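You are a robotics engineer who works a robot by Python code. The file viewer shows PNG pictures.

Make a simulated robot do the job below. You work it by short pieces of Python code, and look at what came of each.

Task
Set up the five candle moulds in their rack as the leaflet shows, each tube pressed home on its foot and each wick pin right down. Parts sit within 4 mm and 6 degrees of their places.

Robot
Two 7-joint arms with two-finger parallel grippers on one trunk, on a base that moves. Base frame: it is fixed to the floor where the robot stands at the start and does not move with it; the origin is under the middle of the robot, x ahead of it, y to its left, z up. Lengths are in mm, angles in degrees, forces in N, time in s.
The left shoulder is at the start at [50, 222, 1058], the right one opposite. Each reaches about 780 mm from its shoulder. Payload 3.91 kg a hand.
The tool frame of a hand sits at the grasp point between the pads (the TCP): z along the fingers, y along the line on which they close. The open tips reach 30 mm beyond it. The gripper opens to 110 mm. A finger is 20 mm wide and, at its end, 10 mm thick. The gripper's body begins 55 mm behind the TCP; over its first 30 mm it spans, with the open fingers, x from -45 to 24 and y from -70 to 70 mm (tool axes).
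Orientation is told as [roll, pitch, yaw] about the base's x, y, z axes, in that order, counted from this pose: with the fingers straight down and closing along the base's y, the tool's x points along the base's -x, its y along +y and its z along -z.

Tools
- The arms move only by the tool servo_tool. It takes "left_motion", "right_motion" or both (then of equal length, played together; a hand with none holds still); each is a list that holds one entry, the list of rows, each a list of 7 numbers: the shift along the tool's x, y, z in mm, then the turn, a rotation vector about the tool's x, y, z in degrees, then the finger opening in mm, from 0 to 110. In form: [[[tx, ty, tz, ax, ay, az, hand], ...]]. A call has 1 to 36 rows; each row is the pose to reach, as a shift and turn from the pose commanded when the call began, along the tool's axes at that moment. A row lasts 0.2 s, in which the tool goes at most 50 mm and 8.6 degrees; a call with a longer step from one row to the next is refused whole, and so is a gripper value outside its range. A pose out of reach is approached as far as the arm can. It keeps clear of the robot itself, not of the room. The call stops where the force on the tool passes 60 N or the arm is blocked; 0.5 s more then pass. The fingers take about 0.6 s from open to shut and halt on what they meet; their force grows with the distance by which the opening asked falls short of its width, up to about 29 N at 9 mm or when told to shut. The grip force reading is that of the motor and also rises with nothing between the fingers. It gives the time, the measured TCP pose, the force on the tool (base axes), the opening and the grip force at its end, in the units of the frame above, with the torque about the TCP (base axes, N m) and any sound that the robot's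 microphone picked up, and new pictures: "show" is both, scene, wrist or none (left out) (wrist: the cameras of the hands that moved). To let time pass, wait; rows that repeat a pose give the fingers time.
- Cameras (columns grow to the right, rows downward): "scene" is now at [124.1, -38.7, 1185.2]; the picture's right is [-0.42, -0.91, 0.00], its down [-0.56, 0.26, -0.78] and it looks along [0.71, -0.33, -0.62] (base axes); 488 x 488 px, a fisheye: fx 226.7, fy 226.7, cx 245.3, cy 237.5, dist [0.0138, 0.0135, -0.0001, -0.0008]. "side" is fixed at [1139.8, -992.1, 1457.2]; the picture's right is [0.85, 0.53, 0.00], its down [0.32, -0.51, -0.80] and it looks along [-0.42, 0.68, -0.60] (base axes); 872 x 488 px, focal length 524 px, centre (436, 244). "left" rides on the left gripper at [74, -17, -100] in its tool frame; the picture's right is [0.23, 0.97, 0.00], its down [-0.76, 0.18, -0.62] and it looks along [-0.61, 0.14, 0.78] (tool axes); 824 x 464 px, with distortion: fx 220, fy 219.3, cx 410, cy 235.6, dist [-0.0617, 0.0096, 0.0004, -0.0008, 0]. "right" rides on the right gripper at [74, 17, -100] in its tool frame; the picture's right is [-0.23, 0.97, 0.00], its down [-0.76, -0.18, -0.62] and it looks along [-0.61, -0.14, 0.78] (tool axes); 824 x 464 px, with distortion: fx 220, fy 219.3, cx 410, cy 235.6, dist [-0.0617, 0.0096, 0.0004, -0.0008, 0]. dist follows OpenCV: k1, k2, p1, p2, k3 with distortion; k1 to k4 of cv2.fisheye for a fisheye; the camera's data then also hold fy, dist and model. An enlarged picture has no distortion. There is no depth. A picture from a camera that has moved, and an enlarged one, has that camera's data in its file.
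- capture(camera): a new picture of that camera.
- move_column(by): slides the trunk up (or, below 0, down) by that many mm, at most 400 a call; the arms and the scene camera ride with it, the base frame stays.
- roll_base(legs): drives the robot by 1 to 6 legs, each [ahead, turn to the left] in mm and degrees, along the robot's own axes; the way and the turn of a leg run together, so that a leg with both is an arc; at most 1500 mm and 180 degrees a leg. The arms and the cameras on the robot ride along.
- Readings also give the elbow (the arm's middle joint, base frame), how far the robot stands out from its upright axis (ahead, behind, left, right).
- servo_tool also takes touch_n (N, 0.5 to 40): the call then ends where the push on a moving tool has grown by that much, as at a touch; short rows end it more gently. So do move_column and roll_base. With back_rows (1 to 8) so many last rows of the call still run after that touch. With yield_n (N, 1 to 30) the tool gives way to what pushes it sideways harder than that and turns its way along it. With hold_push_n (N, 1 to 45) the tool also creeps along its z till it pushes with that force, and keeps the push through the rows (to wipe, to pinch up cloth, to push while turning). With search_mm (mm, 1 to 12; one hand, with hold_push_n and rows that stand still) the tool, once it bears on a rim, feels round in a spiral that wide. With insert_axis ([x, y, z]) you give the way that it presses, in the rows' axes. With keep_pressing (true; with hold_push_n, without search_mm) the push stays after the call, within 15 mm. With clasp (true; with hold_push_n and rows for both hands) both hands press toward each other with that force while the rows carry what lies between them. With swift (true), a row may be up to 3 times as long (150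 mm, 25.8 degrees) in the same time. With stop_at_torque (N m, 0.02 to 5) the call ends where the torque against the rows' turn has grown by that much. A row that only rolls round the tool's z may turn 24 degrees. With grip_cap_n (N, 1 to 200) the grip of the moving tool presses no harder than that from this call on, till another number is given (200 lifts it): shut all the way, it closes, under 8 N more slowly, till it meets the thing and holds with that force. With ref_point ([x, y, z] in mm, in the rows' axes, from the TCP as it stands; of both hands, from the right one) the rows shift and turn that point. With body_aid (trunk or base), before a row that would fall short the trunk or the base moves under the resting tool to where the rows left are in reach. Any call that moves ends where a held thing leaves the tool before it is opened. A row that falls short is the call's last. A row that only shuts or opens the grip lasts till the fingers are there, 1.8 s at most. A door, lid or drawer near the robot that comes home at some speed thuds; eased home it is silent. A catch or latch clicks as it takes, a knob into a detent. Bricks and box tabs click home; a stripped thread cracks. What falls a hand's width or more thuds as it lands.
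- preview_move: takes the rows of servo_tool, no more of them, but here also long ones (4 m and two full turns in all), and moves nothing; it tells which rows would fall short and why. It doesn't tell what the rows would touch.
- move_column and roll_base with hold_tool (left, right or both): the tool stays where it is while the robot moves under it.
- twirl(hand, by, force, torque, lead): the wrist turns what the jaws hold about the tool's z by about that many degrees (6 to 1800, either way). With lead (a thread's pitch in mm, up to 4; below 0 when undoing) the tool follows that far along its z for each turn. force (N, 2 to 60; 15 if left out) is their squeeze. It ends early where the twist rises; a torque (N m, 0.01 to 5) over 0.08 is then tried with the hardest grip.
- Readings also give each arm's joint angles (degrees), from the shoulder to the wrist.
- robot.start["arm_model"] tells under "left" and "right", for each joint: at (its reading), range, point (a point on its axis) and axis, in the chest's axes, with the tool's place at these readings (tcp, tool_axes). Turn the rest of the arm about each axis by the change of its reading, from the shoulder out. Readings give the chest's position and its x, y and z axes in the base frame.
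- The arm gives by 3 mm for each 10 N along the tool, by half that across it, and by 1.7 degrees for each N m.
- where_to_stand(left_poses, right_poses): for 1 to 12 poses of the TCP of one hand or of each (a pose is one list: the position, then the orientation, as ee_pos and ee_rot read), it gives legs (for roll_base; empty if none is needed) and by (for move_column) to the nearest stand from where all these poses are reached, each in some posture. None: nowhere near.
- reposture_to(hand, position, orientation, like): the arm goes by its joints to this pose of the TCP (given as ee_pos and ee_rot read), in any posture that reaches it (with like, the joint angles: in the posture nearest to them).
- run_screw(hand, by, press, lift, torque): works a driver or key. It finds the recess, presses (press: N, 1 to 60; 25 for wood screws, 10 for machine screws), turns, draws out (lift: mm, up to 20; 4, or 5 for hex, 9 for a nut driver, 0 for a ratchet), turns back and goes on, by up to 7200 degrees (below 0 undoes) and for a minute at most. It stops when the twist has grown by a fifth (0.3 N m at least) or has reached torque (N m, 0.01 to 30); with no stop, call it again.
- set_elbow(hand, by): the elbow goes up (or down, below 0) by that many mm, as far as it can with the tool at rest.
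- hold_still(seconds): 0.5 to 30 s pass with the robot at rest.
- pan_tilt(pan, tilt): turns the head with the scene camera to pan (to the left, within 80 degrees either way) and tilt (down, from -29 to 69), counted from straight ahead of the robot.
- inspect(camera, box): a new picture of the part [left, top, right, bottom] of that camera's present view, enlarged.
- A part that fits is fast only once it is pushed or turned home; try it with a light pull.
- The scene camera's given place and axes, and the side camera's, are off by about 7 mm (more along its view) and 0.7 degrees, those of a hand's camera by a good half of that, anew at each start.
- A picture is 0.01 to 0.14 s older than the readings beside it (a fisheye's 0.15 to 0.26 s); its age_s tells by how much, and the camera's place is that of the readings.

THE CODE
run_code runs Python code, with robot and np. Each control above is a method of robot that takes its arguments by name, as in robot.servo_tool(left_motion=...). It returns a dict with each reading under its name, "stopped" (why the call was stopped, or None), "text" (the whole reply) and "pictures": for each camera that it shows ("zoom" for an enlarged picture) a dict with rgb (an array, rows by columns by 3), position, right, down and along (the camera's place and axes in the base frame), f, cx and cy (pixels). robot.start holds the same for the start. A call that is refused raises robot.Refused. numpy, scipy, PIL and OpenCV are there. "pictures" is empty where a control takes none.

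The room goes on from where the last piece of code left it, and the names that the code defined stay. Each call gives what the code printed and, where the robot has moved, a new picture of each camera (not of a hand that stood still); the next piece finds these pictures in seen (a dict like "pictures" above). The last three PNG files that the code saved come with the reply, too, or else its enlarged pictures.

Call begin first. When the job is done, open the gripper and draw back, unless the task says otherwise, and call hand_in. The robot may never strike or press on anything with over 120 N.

Request:
begin()

```text
The code runs in /workdir/runs/start0.
clock: 0.0
left_ee_pos: [403.1, -28.4, 1096.7]
left_ee_rot: [0.0, 0.0, 0.0]
left_ft_force: [-0.2, 0.0, -0.5]
left_wrist_torque: [-0.01, 0.01, 0.01]
left_width: 110.1
left_finger_force: 0.1
left_joint angles: [110.4, 3.8, -71.9, 74.8, 106.0, -113.2, 77.7]
left_elbow: [325.5, 221.3, 1166.5]
right_ee_pos: [337.7, -319.8, 1013.9]
right_ee_rot: [0.0, -0.1, 0.0]
right_ft_force: [-0.5, 0.1, 0.8]
right_wrist_torque: [-0.04, -0.02, 0.0]
right_width: 109.7
right_finger_force: 0.1
right_joint angles: [-11.2, 119.1, 26.6, 117.6, -58.6, 88.0, -143.3]
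right_elbow: [95.7, -477.4, 1203.5]
trunk travel left (down, up): [-300.0, 182.0]
robot x, y, heading: [0.4, 2.0, -0.3]
stands out: [448.0, 293.0, 293.0, 552.0]
chest position: [-0.2, -0.2, 1057.6]
chest axes: [[1.0, 0.0, 0.0], [0.0, 1.0, 0.0], [0.0, 0.0, 1.0]]
head pan, tilt: [-24.7, 38.3]
at 0 s; pictures: scene, right, left, side
```

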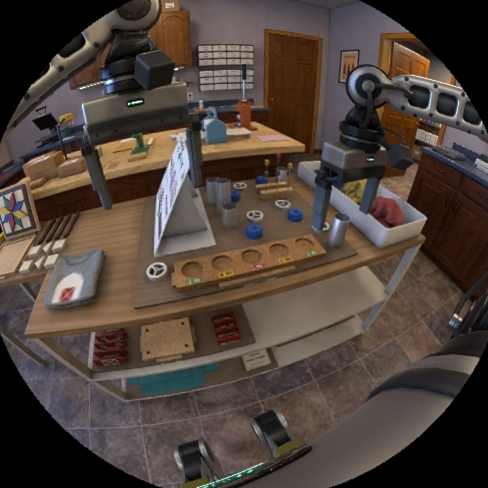

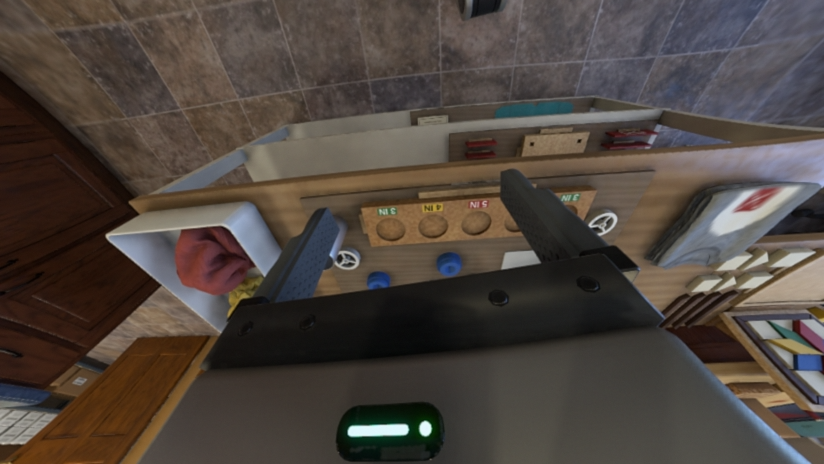

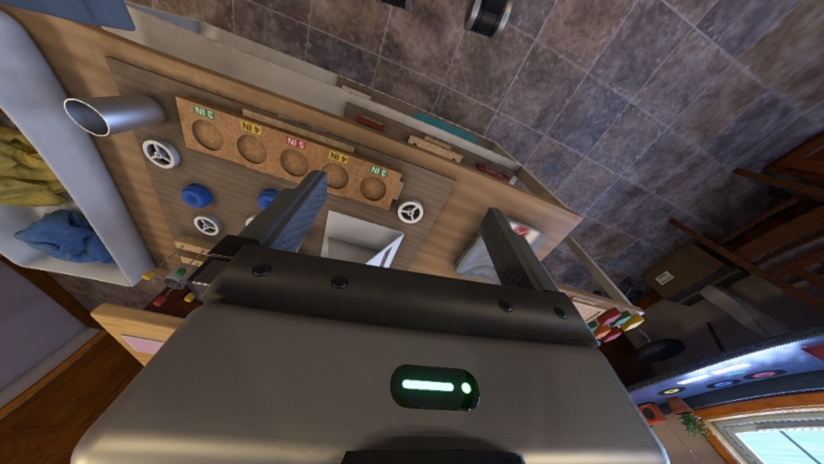

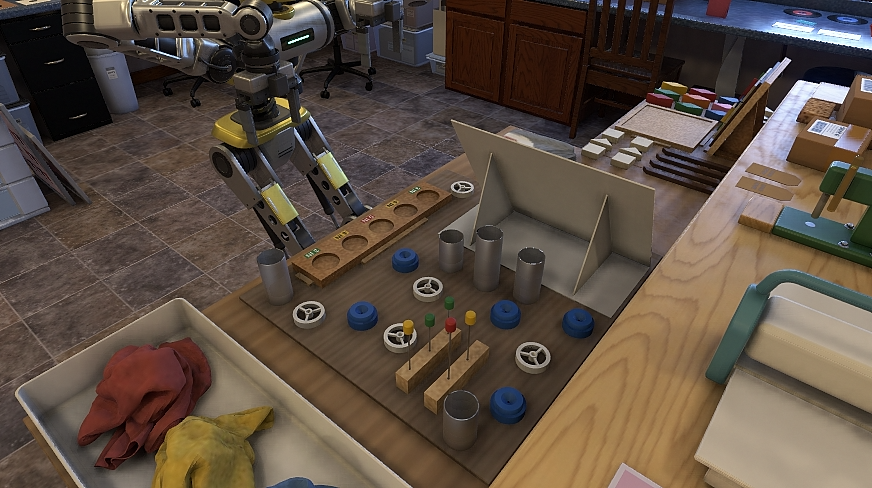

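```python
import numpy as np
from PIL import Image
print(robot.start.keys())
r=robot.inspect(camera="side", box=[220,160,620,488])
print(r['text'])
r=robot.inspect(camera="scene", box=[130,120,370,320])
print(r['text'])
print(robot.start['arm_model'])
```

```text
dict_keys(['stopped', 'text', 'clock', 'left_ee_pos', 'left_ee_rot', 'left_ft_force', 'left_wrist_torque', 'left_width', 'left_finger_force', 'left_joint angles', 'left_elbow', 'right_ee_pos', 'right_ee_rot', 'right_ft_force', 'right_wrist_torque', 'right_width', 'right_finger_force', 'right_joint angles', 'right_elbow', 'trunk travel left (down, up)', 'robot x, y, heading', 'stands out', 'chest position', 'chest axes', 'head pan, tilt', 'pictures', 'arm_model'])
1.49 times; it has an f, cx and cy of its own
1.67 times; it has an f, cx and cy of its own
{'left': {'at': [110.38, 3.81, -71.89, 74.79, 105.98, -113.15, 77.67], 'range': [[-66.0, 170.0], [-23.0, 147.0], [-147.0, 147.0], [2.0, 144.0], [-164.0, 164.0], [-115.0, 115.0], [-172.0, 172.0]], 'point': [[50.0, 157.8, 0.0], [50.0, 222.2, 0.0], [133.5, 228.2, 31.0], [327.4, 223.0, 109.7], [363.9, 146.6, 151.0], [402.7, -29.3, 228.1], [402.7, -29.3, 173.1]], 'axis': [[0.0, -1.0, 0.0], [-0.3483, 0.0, 0.9374], [-0.9353, -0.0664, -0.3475], [0.3504, -0.3101, -0.8838], [-0.198, 0.8978, -0.3935], [-0.9765, -0.2153, 0.0], [-0.0001, 0.0003, 1.0]], 'slides': [False, False, False, False, False, False, False], 'tcp': [402.7, -29.3, 38.1], 'tool_axes': [[-1.0, -0.0019, -0.0001], [-0.0019, 1.0, -0.0003], [0.0001, -0.0003, -1.0]]}, 'right': {'at': [-11.21, 119.1, 26.59, 117.58, -58.63, 88.01, -143.32], 'range': [[-66.0, 170.0], [-23.0, 147.0], [-147.0, 147.0], [2.0, 144.0], [-164.0, 164.0], [-115.0, 115.0], [-172.0, 172.0]], 'point': [[50.0, -157.8, 0.0], [50.0, -222.2, 0.0],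 [58.4, -300.3, 42.6], [97.2, -477.9, 146.2], [181.5, -436.3, 153.3], [338.4, -319.4, 146.5], [338.4, -319.3, 91.5]], 'axis': [[0.0, -1.0, 0.0], [-0.9809, 0.0, 0.1944], [0.0946, -0.8738, 0.477], [-0.2871, 0.4349, 0.8535], [0.8012, 0.5974, -0.0349], [-0.5978, 0.8017, 0.0005], [-0.0005, 0.0002, -1.0]], 'slides': [False, False, False, False, False, False, False], 'tcp': [338.3, -319.3, -43.5], 'tool_axes': [[-1.0, -0.0005, 0.0005], [-0.0005, 1.0, 0.0002], [-0.0005, 0.0002, -1.0]]}}
at 0 s; pictures: 002_zoom.png, 003_zoom.png
```

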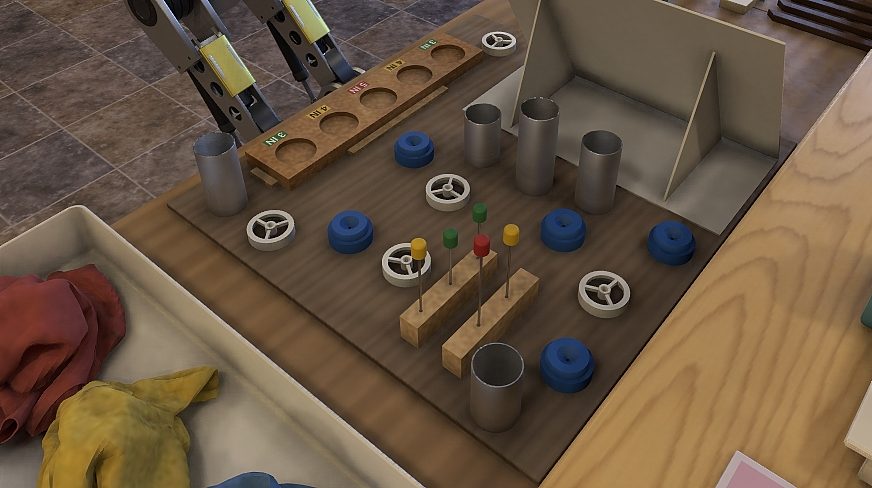

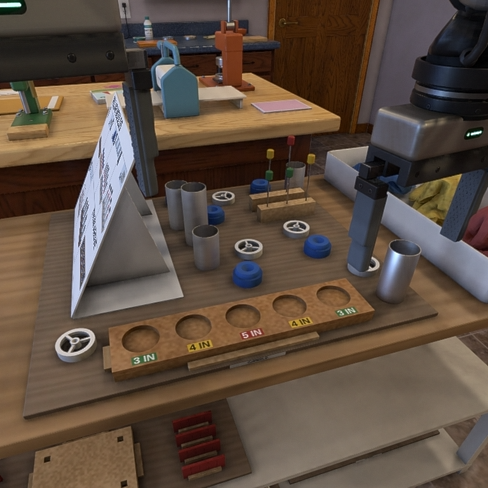

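```python
import cv2, json
from scipy.spatial.transform import Rotation as Rot
P0=robot.start['pictures']
for k,v in P0.items():
    print(k,{a:(b if a!='rgb' else b.shape) for a,b in v.items()})
print({a:(b if a!='rgb' else b.shape) for a,b in r['pictures']['zoom'].items()})
def camR(p): return np.array([p['right'],p['down'],p['along']],float).T
def ray(p,uv):
    fx=p['f']; fy=p.get('fy',fx) or fx
    K=np.array([[fx,0,p['cx']],[0,fy,p['cy']],[0,0,1]],float)
    d=p.get('dist'); pts=np.array(uv,float).reshape(-1,1,2)
    if d is None or len(d)==0: n=(pts[:,0]-[p['cx'],p['cy']])/[fx,fy]
    elif 'fish' in str(p.get('model','')): n=cv2.fisheye.undistortPoints(pts,K,np.array(d,float))[:,0]
    else: n=cv2.undistortPointsIter(pts,K,np.array(d,float),None,None,(3,100,1e-9))[:,0]
    v=np.c_[n,np.ones(len(n))]@camR(p).T
    v/=np.linalg.norm(v,axis=1)[:,None]
    return v if len(v)>1 else v[0]
def proj(p,X):
    X=np.array(X,float).reshape(-1,3)
    c=(X-np.array(p['position']))@camR(p)
    fx=p['f']; fy=p.get('fy',fx) or fx
    K=np.array([[fx,0,p['cx']],[0,fy,p['cy']],[0,0,1]],float)
    d=p.get('dist')
    if d is None or len(d)==0: o=c[:,:2]/c[:,2:]*[fx,fy]+[p['cx'],p['cy']]
    elif 'fish' in str(p.get('model','')): o=cv2.fisheye.projectPoints(c.reshape(-1,1,3),np.zeros(3),np.zeros(3),K,np.array(d,float))[0][:,0]
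    else: o=cv2.projectPoints(c.reshape(-1,1,3),np.zeros(3),np.zeros(3),K,np.array(d,float))[0][:,0]
    return o if len(o)>1 else o[0]
def tri(obs):
    A=np.zeros((3,3));b=np.zeros(3);L=[]
    for p,uv in obs:
        v=ray(p,uv);o=np.array(p['position'],float);M=np.eye(3)-np.outer(v,v);A+=M;b+=M@o;L.append((M,o))
    X=np.linalg.solve(A,b)
    return X,[round(float(np.linalg.norm(M@(X-o))),1) for M,o in L]
def onz(p,uv,z):
    v=ray(p,uv);o=np.array(p['position'],float)
    return o+v*((z-o[2])/v[...,2])[...,None]
np.set_printoptions(precision=1,suppress=True,linewidth=160)
print(tri([(P0['scene'],(157,269)),(P0['side'],(462,186)),(P0['left'],(411,211)),(P0['right'],(603,222))]))
print(tri([(P0['scene'],(254,228)),(P0['side'],(405,255)),(P0['right'],(449,265))]))
print('leaflet top near',tri([(P0['scene'],(185,129)),(P0['side'],(452,120))]))
```

```text
scene {'position': array([ 124.1,  -38.7, 1185.2]), 'right': array([-0.4182, -0.9084,  0.    ]), 'down': array([-0.5635,  0.2595, -0.7843]), 'along': array([ 0.7124, -0.328 , -0.6204]), 'f': 226.7, 'cx': 245.3, 'cy': 237.5, 'fy': 226.7, 'dist': array([ 0.0138,  0.0135, -0.0001, -0.0008]), 'model': 'fisheye', 'age_s': 0.213, 'rgb': (488, 488, 3)}
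right {'position': array([ 264.6, -301.8, 1115.1]), 'right': array([0.2262, 0.9741, 0.0022]), 'down': array([ 0.7617, -0.1782,  0.6229]), 'along': array([ 0.6072, -0.1392, -0.7823]), 'f': 220.0, 'cx': 410.0, 'cy': 235.6, 'fy': 219.3, 'dist': array([-0.0617,  0.0096,  0.0004, -0.0008,  0.    ]), 'model': 'radial', 'age_s': 0.052, 'rgb': (464, 824, 3)}
left {'position': array([ 330.4,  -45.3, 1198.4]), 'right': array([-2.290e-01,  9.734e-01, -2.000e-04]), 'down': array([0.7605, 0.1791, 0.6242]), 'along': array([ 0.6076,  0.1428, -0.7813]), 'f': 220.0, 'cx': 410.0, 'cy': 235.6, 'fy': 219.3, 'dist': array([-0.0617,  0.0096,  0.0004, -0.0008,  0.    ]), 'model': 'radial', 'age_s': 0.052, 'rgb': (464, 824, 3)}
side {'position': array([1139.8, -992.1, 1457.2]), 'right': array([0.8507, 0.5257, 0.    ]), 'down': array([ 0.318 , -0.5146, -0.7963]), 'along': array([-0.4186,  0.6774, -0.6049]), 'f': 524.3, 'cx': 436.0, 'cy': 244.0, 'age_s': 0.068, 'rgb': (488, 872, 3)}
{'position': array([ 124.1,  -38.7, 1185.2]), 'right': array([-0.4182, -0.9084,  0.    ]), 'down': array([-0.5635,  0.2595, -0.7843]), 'along': array([ 0.7124, -0.328 , -0.6204]), 'f': 379.3, 'cx': 232.2, 'cy': 284.0, 'age_s': 0.213, 'rgb': (488, 488, 3)}
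(array([588.9,  17.6, 768. ]), [10.4, 4.1, 4.3, 5.3])
(array([ 630.5, -297.4,  774.5]), [3.8, 3.4, 0.6])
leaflet top near (array([ 674.5, -152.5, 1060.4]), [29.9, 29.9])
at 0 s; pictures: none, as the robot has not moved
```

```python
S=P0['side']
for n,uv,z in [('tubeA base',(279,295),760),('tubeB',(452,265),760),('tubeC',(487,283),760),('tubeD',(527,294),760),('tubeE',(460,435),760),
 ('f1',(405,255),780),('f2',(362,310),780),('f3',(506,309),780),('f4',(578,317),780),('f5',(508,400),780),
 ('w1',(462,186),770),('w2',(428,287),770),('w3',(309,312),770),('w4',(401,336),770),('w5',(533,355),770),
 ('rack1',(326,261),785),('rack5',(429,195),785),('mat c',(240,297),760),('mat c2',(489,484),760),('mat c3',(654,263),760),('lf base',(438,233),760),('lf base2',(611,318),760),('lf base3',(650,268),760)]:
    print(n,onz(S,uv,z))
C=P0['scene']
for n,uv in [('lf bottom near',(156,253)),('lf base near right',(217,244)),('table near left',(27,334)),('table near right',(421,240))]:
    print(n,onz(C,uv,760))
for uv in [(452,120),(655,187)]:
  for uv2 in [(185,129),(188,150),(178,165),(192,155)]:
    print(uv,uv2,tri([(S,uv),(C,uv2)]))
z=robot.inspect(camera="scene", box=[130,120,250,270])
```

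```text
tubeA base [ 483.4 -512.   760. ]
tubeB [ 723.9 -255.4  760. ]
tubeC [ 812.1 -267.5  760. ]
tubeD [ 893.4 -255.2  760. ]
tubeE [ 934.3 -591.7  760. ]
f1 [ 636.2 -299.7  780. ]
f2 [ 660.9 -475.   780. ]
f3 [ 884.2 -334.   780. ]
f4 [1003.6 -284.3  780. ]
f5 [ 973.2 -512.3  780. ]
w1 [592.5  19.  770. ]
w2 [ 724. -349.  770.]
w3 [ 573.7 -523.1  770. ]
w4 [ 752.6 -482.7  770. ]
w5 [ 967.5 -400.7  770. ]
rack1 [ 514.4 -405.5  785. ]
rack5 [557.3 -81.7 785. ]
mat c [ 423.2 -555.9  760. ]
mat c2 [1005.3 -636.1  760. ]
mat c3 [1081.1  -26.9  760. ]
lf base [ 639.6 -174.   760. ]
lf base2 [1052.5 -233.7  760. ]
lf base3 [1078.   -48.1  760. ]
lf bottom near [655.1   3.9 760. ]
lf base near right [ 619.2 -175.3  760. ]
table near left [484.2 411.8 760. ]
table near right [ 328.2 -845.3  760. ]
(452, 120) (185, 129) (array([ 674.5, -152.5, 1060.4]), [29.9, 29.9])
(452, 120) (188, 150) (array([ 655.4, -138.8, 1029.9]), [8.4, 8.4])
(452, 120) (178, 165) (array([ 633.2, -104.7, 1008.1]), [4.2, 4.2])
(452, 120) (192, 155) (array([ 652.1, -141.7, 1023.2]), [0.6, 0.6])
(655, 187) (185, 129) (array([1057. , -199.2, 1020.7]), [4.7, 4.7])
(655, 187) (188, 150) (array([1040.7, -179.3,  968.6]), [43.1, 43.1])
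(655, 187) (178, 165) (array([1029.8, -123.5,  926.7]), [54.2, 54.2])
(655, 187) (192, 155) (array([1035. , -185.2,  958.1]), [56.3, 56.3])
at 0 s; pictures: 004_zoom.png
```

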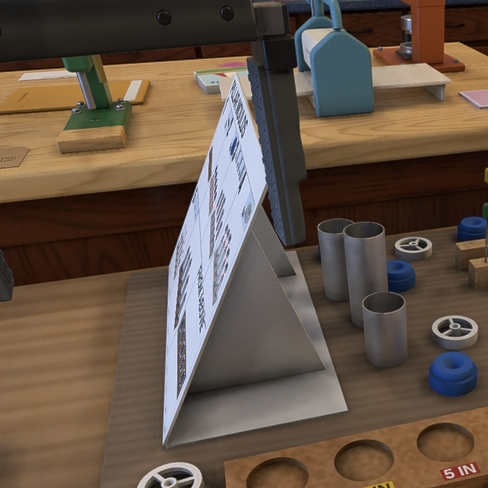

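```python
R0=np.diag([-1.,1.,-1.])
def rpy2R(rpy): return Rot.from_euler('xyz',rpy,degrees=True).as_matrix()@R0
def R2rpy(R): return Rot.from_matrix(R@R0).as_euler('xyz',degrees=True)
ST=dict(robot.start)
GRIP={'left':110,'right':110}
def upd(r):
    for k,v in r.items():
        if k not in('pictures','text'): ST[k]=v
    return r
def pose(h): return np.array(ST[h+'_ee_pos'],float), rpy2R(ST[h+'_ee_rot'])
def rows_to(h,wps,step=40,astep=7,start=None,g0=None):
    p0,Ra=start if start is not None else pose(h)
    rows=[];pp,Rp=p0,Ra;g=GRIP[h] if g0 is None else g0
    for w in wps:
        p=pp if w[0] is None else np.array(w[0],float); R=Rp if (len(w)<2 or w[1] is None) else w[1]
        if len(w)>2 and w[2] is not None: g=w[2]
        rv=Rot.from_matrix(Rp.T@R).as_rotvec()
        n=max(1,int(np.ceil(max(np.linalg.norm(p-pp)/step,np.degrees(np.linalg.norm(rv))/astep))))
        for i in range(1,n+1):
            t=i/n; q=pp+(p-pp)*t; Q=Rp@Rot.from_rotvec(rv*t).as_matrix()
            rows.append([*map(float,Ra.T@(q-p0)),*map(float,np.degrees(Rot.from_matrix(Ra.T@Q).as_rotvec())),float(g)])
        pp,Rp=p,R
    return rows,g
def brief(h,r):
    print(h,'pos',np.array(r[h+'_ee_pos']),'rot',np.array(r[h+'_ee_rot']),'F',np.array(r[h+'_ft_force']),'w',r[h+'_width'],'gf',r[h+'_finger_force'],'stop:',r['stopped'],'t',r['clock'])
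def go(h,wps,step=40,astep=7,quiet=False,full=False,**kw):
    rows,g=rows_to(h,wps,step,astep)
    assert len(rows)<=36,len(rows)
    r=upd(robot.servo_tool(**{h+'_motion':[rows]},**kw)); GRIP[h]=g
    if full: print(r['text'])
    elif not quiet: brief(h,r)
    return r
def prev(h,wps,step=40,astep=7):
    rows,g=rows_to(h,wps,step,astep)
    r=robot.preview_move(**{h+'_motion':[rows]}); print(len(rows),r['text']); return r
def Rzx(z,xhint):
    z=np.array(z,float);z/=np.linalg.norm(z);x=np.array(xhint,float);x=x-z*(x@z);x/=np.linalg.norm(x)
    return np.array([x,np.cross(z,x),z]).T
pt=np.array([660,200,1060.])
Rl=Rzx([0.5,-0.8,-0.15],[0,0,1])
print(R2rpy(Rl))
prev('left',[([450,150,1120],None),(pt,Rl)])
Rl2=Rzx([0.4,-0.65,-0.65],[0,0,-1]);print(R2rpy(Rl2))
prev('left',[([450,150,1120],None),(pt,Rl2)])
print(robot.where_to_stand(right_poses=[[1003,-284,780,0,0,0]])['text'])
print(robot.where_to_stand(right_poses=[[1003,-284,780,0,-45,0]])['text'])
z=robot.inspect(camera="side", box=[130,0,430,270])
```

```text
[ -0.  81. 122.]
25 every row is in reach
[  0.  -49.6 -58.4]
16 every row is in reach
legs: None
by: None
legs: None
by: None
at 0 s; pictures: scene, side, 009_zoom.png
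```

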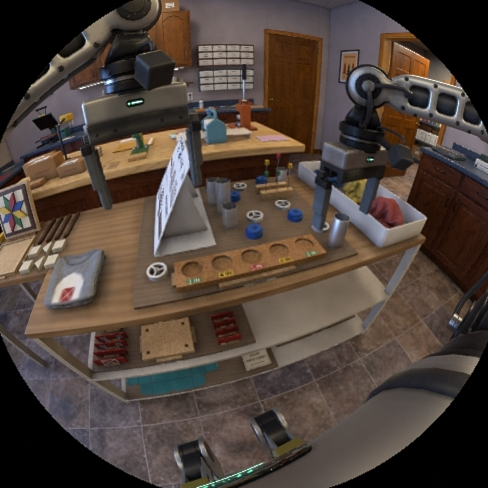

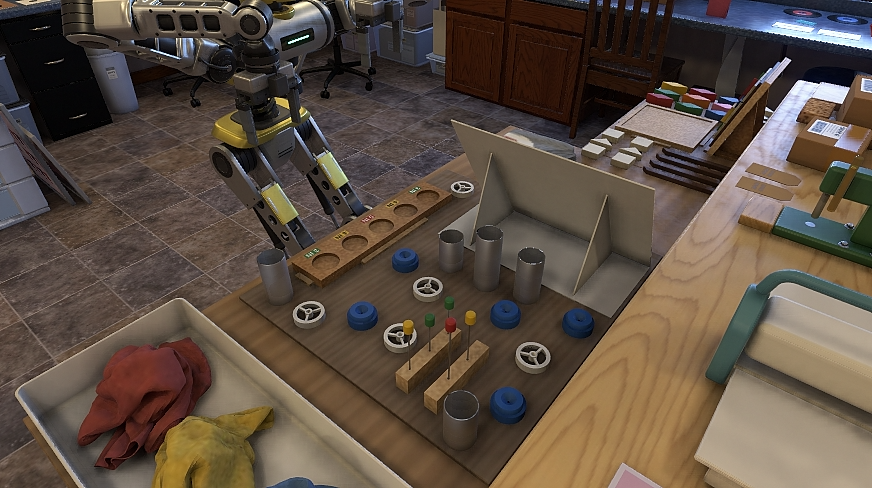

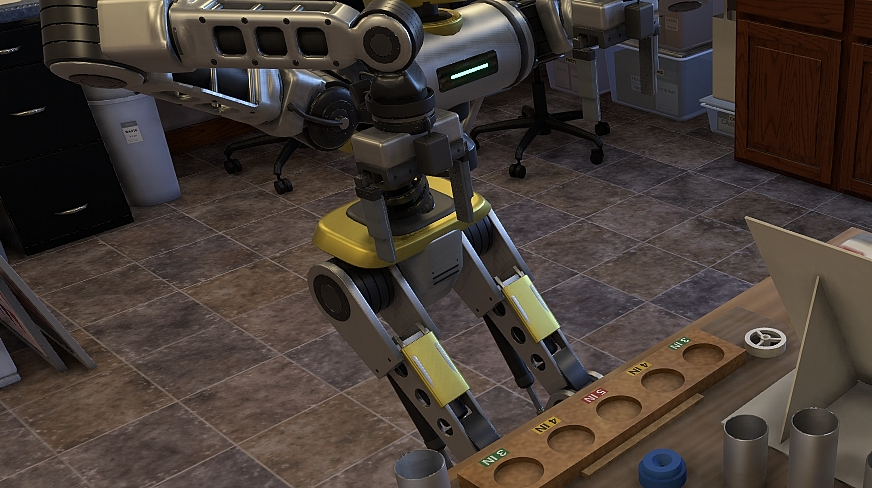

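```python
r=go('left',[([450,170,1120],None),([640,200,1060],Rzx([0.5,-0.75,-0.42],[0,0,-1]))],show='wrist')
print(r['text'])
```

```text
left pos [ 639.3  200.6 1059.8] rot [ -0.4 -65.2 -55.6] F [-0.2 -0.1 -0.7] w 110.1 gf 0.1 stop: None t 4.1
clock: 4.1
left_ee_pos: [639.3, 200.6, 1059.8]
left_ee_rot: [-0.4, -65.2, -55.6]
left_ft_force: [-0.2, -0.1, -0.7]
left_wrist_torque: [0.02, 0.02, -0.02]
left_width: 110.1
left_finger_force: 0.1
left_joint angles: [88.6, 44.5, -70.5, 65.6, 122.7, -54.6, -44.3]
left_elbow: [273.9, 418.2, 1059.9]
right_ee_pos: [337.6, -319.8, 1014.0]
right_ee_rot: [0.0, -0.1, 0.0]
right_ft_force: [0.6, -0.1, 0.4]
right_wrist_torque: [0.03, 0.01, 0.0]
right_width: 109.7
right_finger_force: 0.0
right_joint angles: [-11.3, 119.0, 26.5, 117.7, -58.7, 87.9, -143.3]
right_elbow: [96.9, -480.8, 1203.6]
left joints allow a turn about the tool's z of: [130.0, -230.0]
trunk travel left (down, up): [-300.0, 182.0]
robot x, y, heading: [0.4, 2.0, -0.3]
stands out: [711.0, 293.0, 484.0, 552.0]
chest position: [-0.1, -0.3, 1060.1]
chest axes: [[1.0, 0.0, 0.0002], [0.0, 1.0, 0.0001], [-0.0002, -0.0001, 1.0]]
head pan, tilt: [-24.7, 38.3]
at 4 s; pictures: scene, left, side
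```

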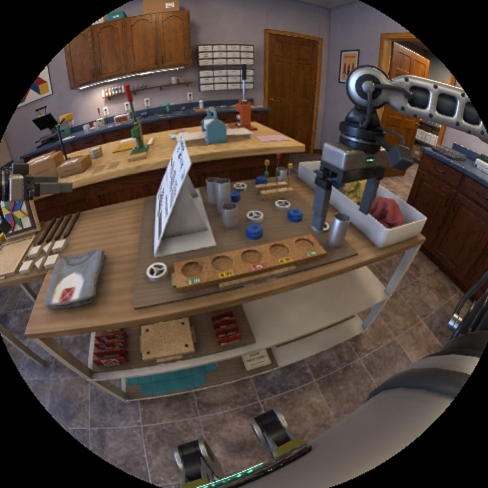

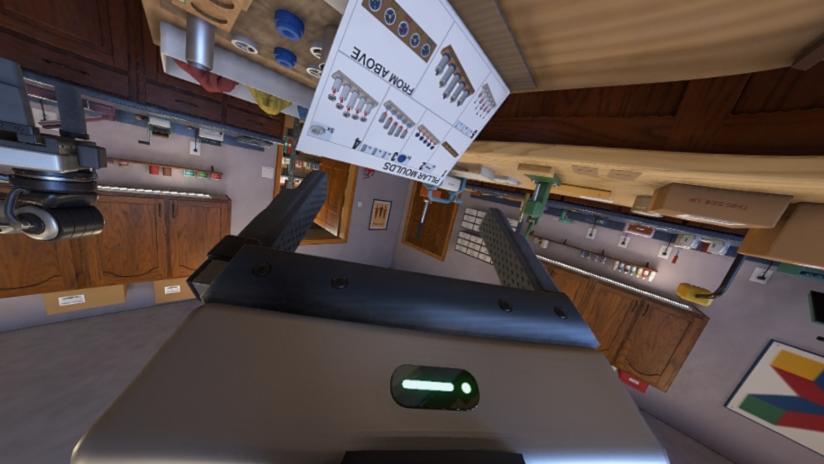

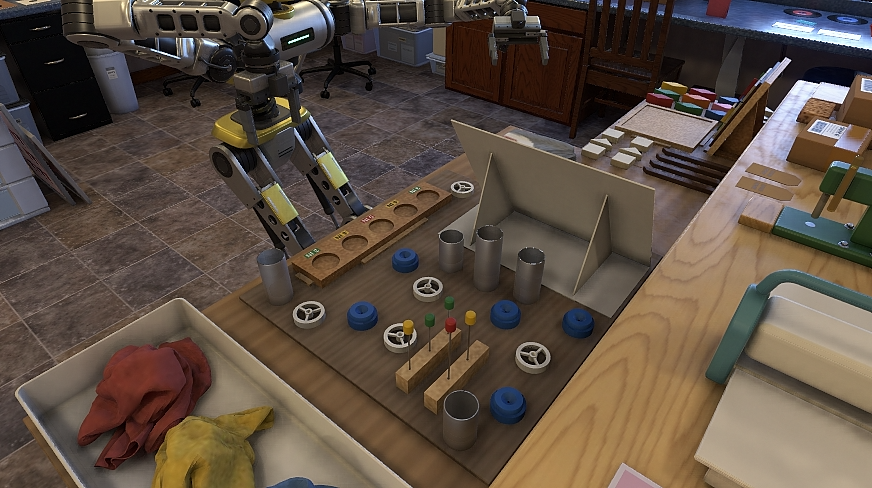

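```python
r=go('left',[([690,170,1030],Rzx([0.35,-0.72,-0.58],[0,0,-1]))],show='wrist')
L=r['pictures']['left']
cs=np.array([[1057,-199,1020],[652,-142,1023],[655,4,760],[1078,-48,760]])
uv=proj(L,cs);print(uv)
box=[int(uv[:,0].min()-15),max(0,int(uv[:,1].min()-15)),int(uv[:,0].max()+15),int(uv[:,1].max()+15)]
z=robot.inspect(camera='left',box=box);print(z['text'])
Z=z['pictures']['zoom'];print(Z['rgb'].shape)
Image.fromarray(Z['rgb'][::-1,::-1]).save('leaf.png')
```

```text
left pos [ 690.8  166.6 1029.6] rot [  0.1 -54.  -64.3] F [ 0.2 -0.5 -0.1] w 110.1 gf 0.0 stop: None t 5.3
[[446.  231.9]
 [291.7 202.8]
 [350.3 -19.5]
 [514.6 133.9]]
1.72 times; it has an f, cx and cy of its own
(460, 824, 3)
at 5 s; pictures: scene, left, side, leaf.png
```

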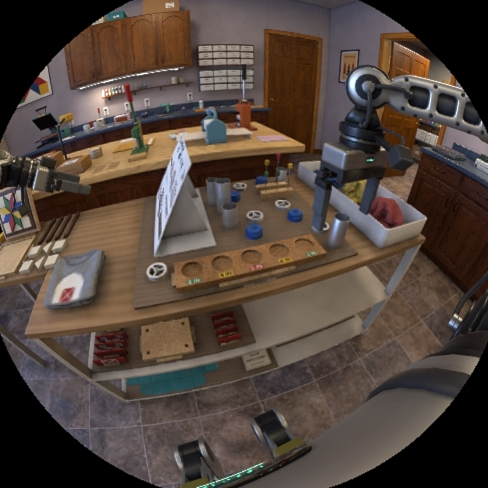

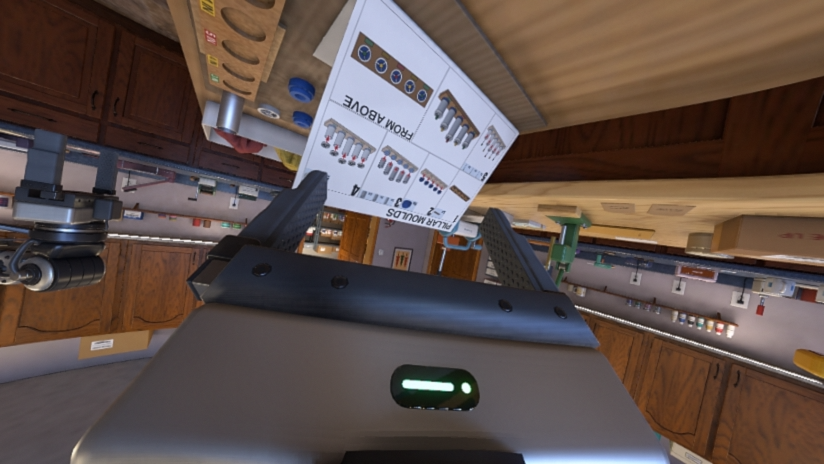

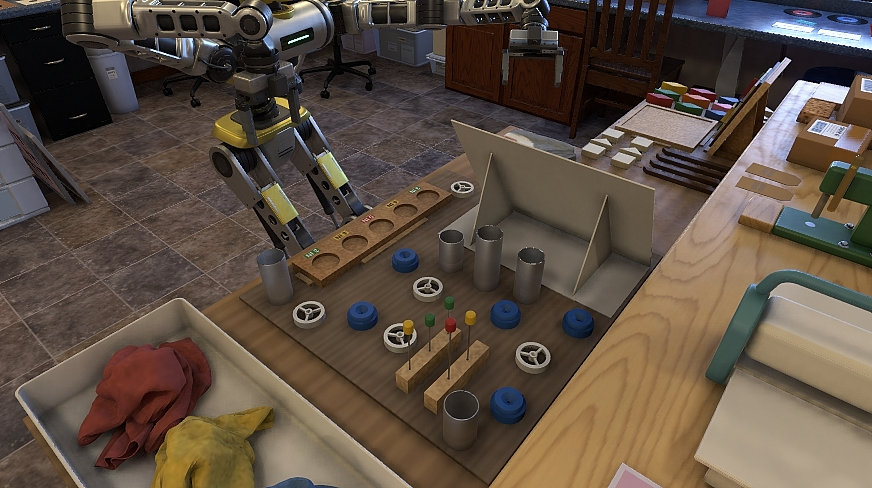

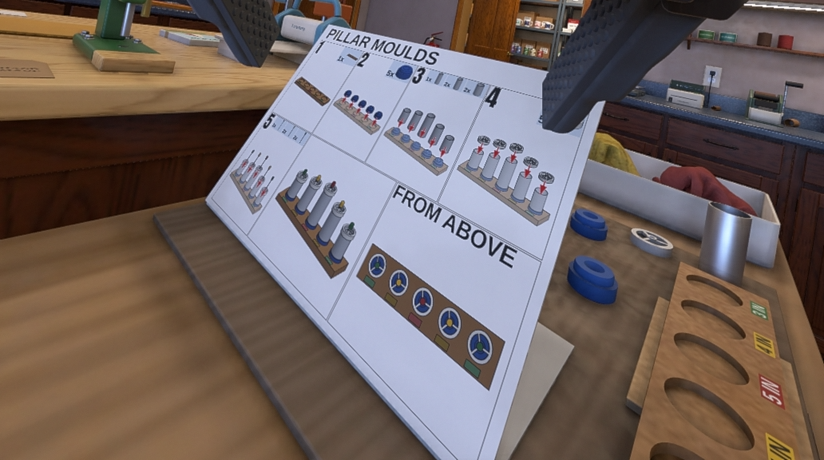

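```python
def zoom(cam,box):
    return robot.inspect(camera=cam,box=[int(b) for b in box])['pictures']['zoom']
# leaflet corners in the zoom Z (flipped picture coordinates)
H_,W_=Z['rgb'].shape[:2]
def unflip(uv): return (W_-1-uv[0],H_-1-uv[1])
TLf=unflip((329,27)); BLf=unflip((207,202))
print('TL',tri([(Z,TLf),(S,(655,187)),(C,(185,129))]))
print('BL',onz(Z,BLf,760))
TL=tri([(Z,TLf),(S,(655,187))])[0]; BL=onz(Z,BLf,760)
ex=np.array([-0.992,0.125,0]); ey=(BL-TL); ey-=ex*(ey@ex); hh=np.linalg.norm(ey); ey/=hh; print(hh,ey)
def mosaic(cam,P,O,ex,ey,W,H,s,tiles):
    us,vs=np.meshgrid(np.arange(int(W*s))/s,np.arange(int(H*s))/s)
    X=O+us[...,None]*ex+vs[...,None]*ey
    out=np.zeros(us.shape+(3,),np.uint8)
    nx,ny=tiles
    for i in range(nx):
        for j in range(ny):
            sl=(slice(j*us.shape[0]//ny,(j+1)*us.shape[0]//ny),slice(i*us.shape[1]//nx,(i+1)*us.shape[1]//nx))
            Xs=X[sl]; uv=proj(P,Xs[::20,::20].reshape(-1,3))
            h,w=P['rgb'].shape[:2]
            box=[max(0,uv[:,0].min()-6),max(0,uv[:,1].min()-6),min(w,uv[:,0].max()+6),min(h,uv[:,1].max()+6)]
            try: Zz=zoom(cam,box)
            except Exception as e: print(e); continue
            m=proj(Zz,Xs.reshape(-1,3)).reshape(Xs.shape[0],Xs.shape[1],2).astype(np.float32)
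            out[sl]=cv2.remap(Zz['rgb'],m[...,0],m[...,1],cv2.INTER_CUBIC)
    return out
im=mosaic('left',L,TL-10*ex-10*ey,ex,ey,450,330,4,(4,3))
Image.fromarray(im).save('leaf.png')
```

```text
TL (array([1060.1, -195.7, 1017.2]), [6.7, 6.4, 6.5])
BL [1071.9  -36.6  760. ]
293.5062656101799 [ 0.1  0.5 -0.9]
at 5 s; pictures: leaf.png
```

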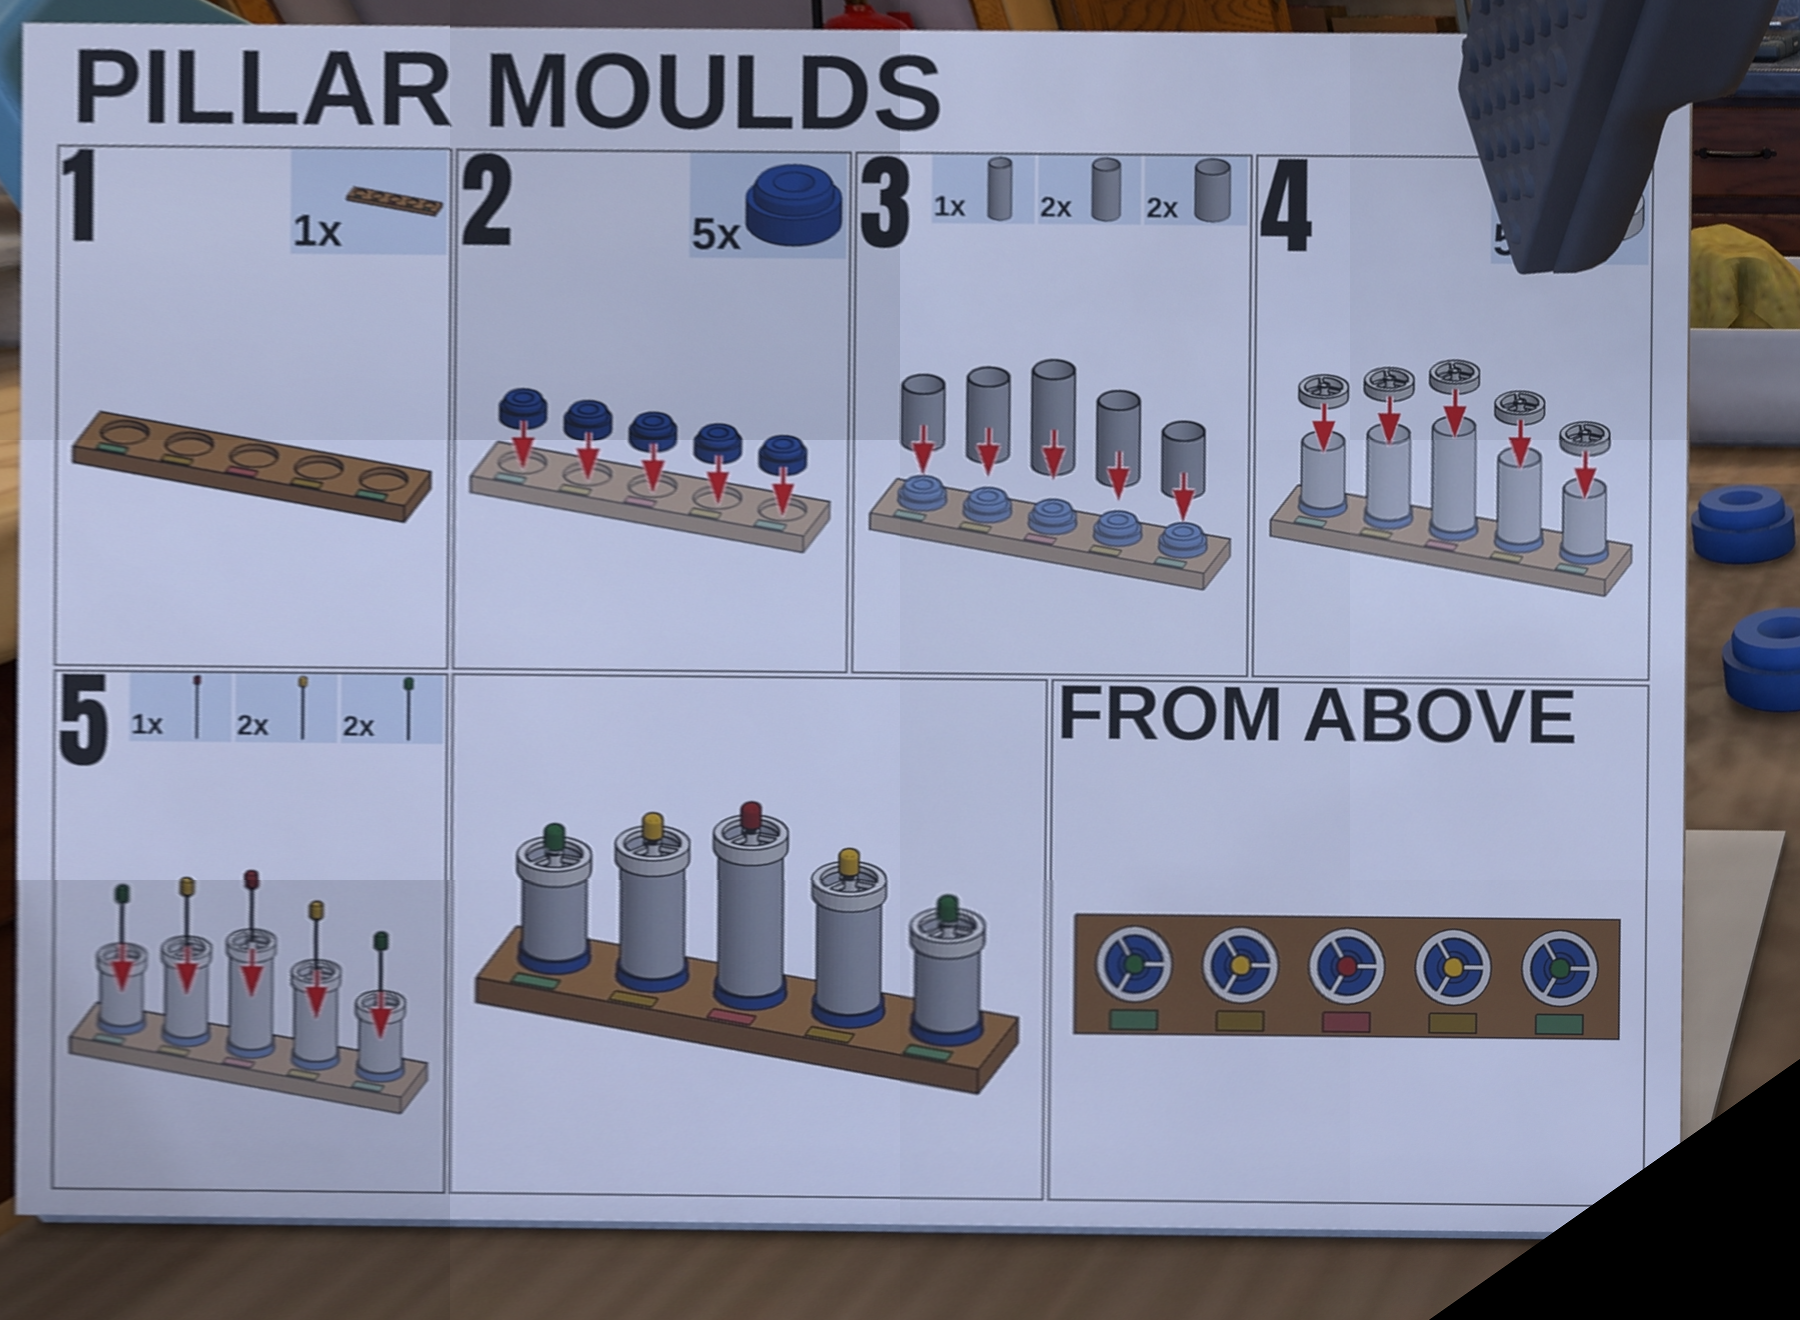

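```python
imL=mosaic('left',L,TL+105*ex+170*ey,ex,ey,310,110,6,(4,2))
Image.fromarray(imL).save('leaf2.png')
r=go('left',[([560,220,1080],None),([400,230,1080],rpy2R([0,0,0]))])
def grid(ims,nc):
    h=max(i.shape[0] for i in ims);w=max(i.shape[1] for i in ims)
    nr=(len(ims)+nc-1)//nc;o=np.zeros((nr*h,nc*w,3),np.uint8)
    for k,i in enumerate(ims): o[(k//nc)*h:(k//nc)*h+i.shape[0],(k%nc)*w:(k%nc)*w+i.shape[1]]=i
    return o
ims=[zoom('side',b)['rgb'] for b in [(250,240,395,335),(375,235,520,316),(370,290,515,371),(470,295,615,376),(410,370,555,451),(390,165,535,246)]]
Image.fromarray(grid(ims,2)).save('parts.png')
```

```text
left pos [ 399.4  232.9 1080.3] rot [0.4 0.  0.1] F [-0.2  0.4  0.9] w 110.1 gf 0.0 stop: None t 9.1
at 9 s; pictures: scene, left, side, leaf2.png, parts.png
```

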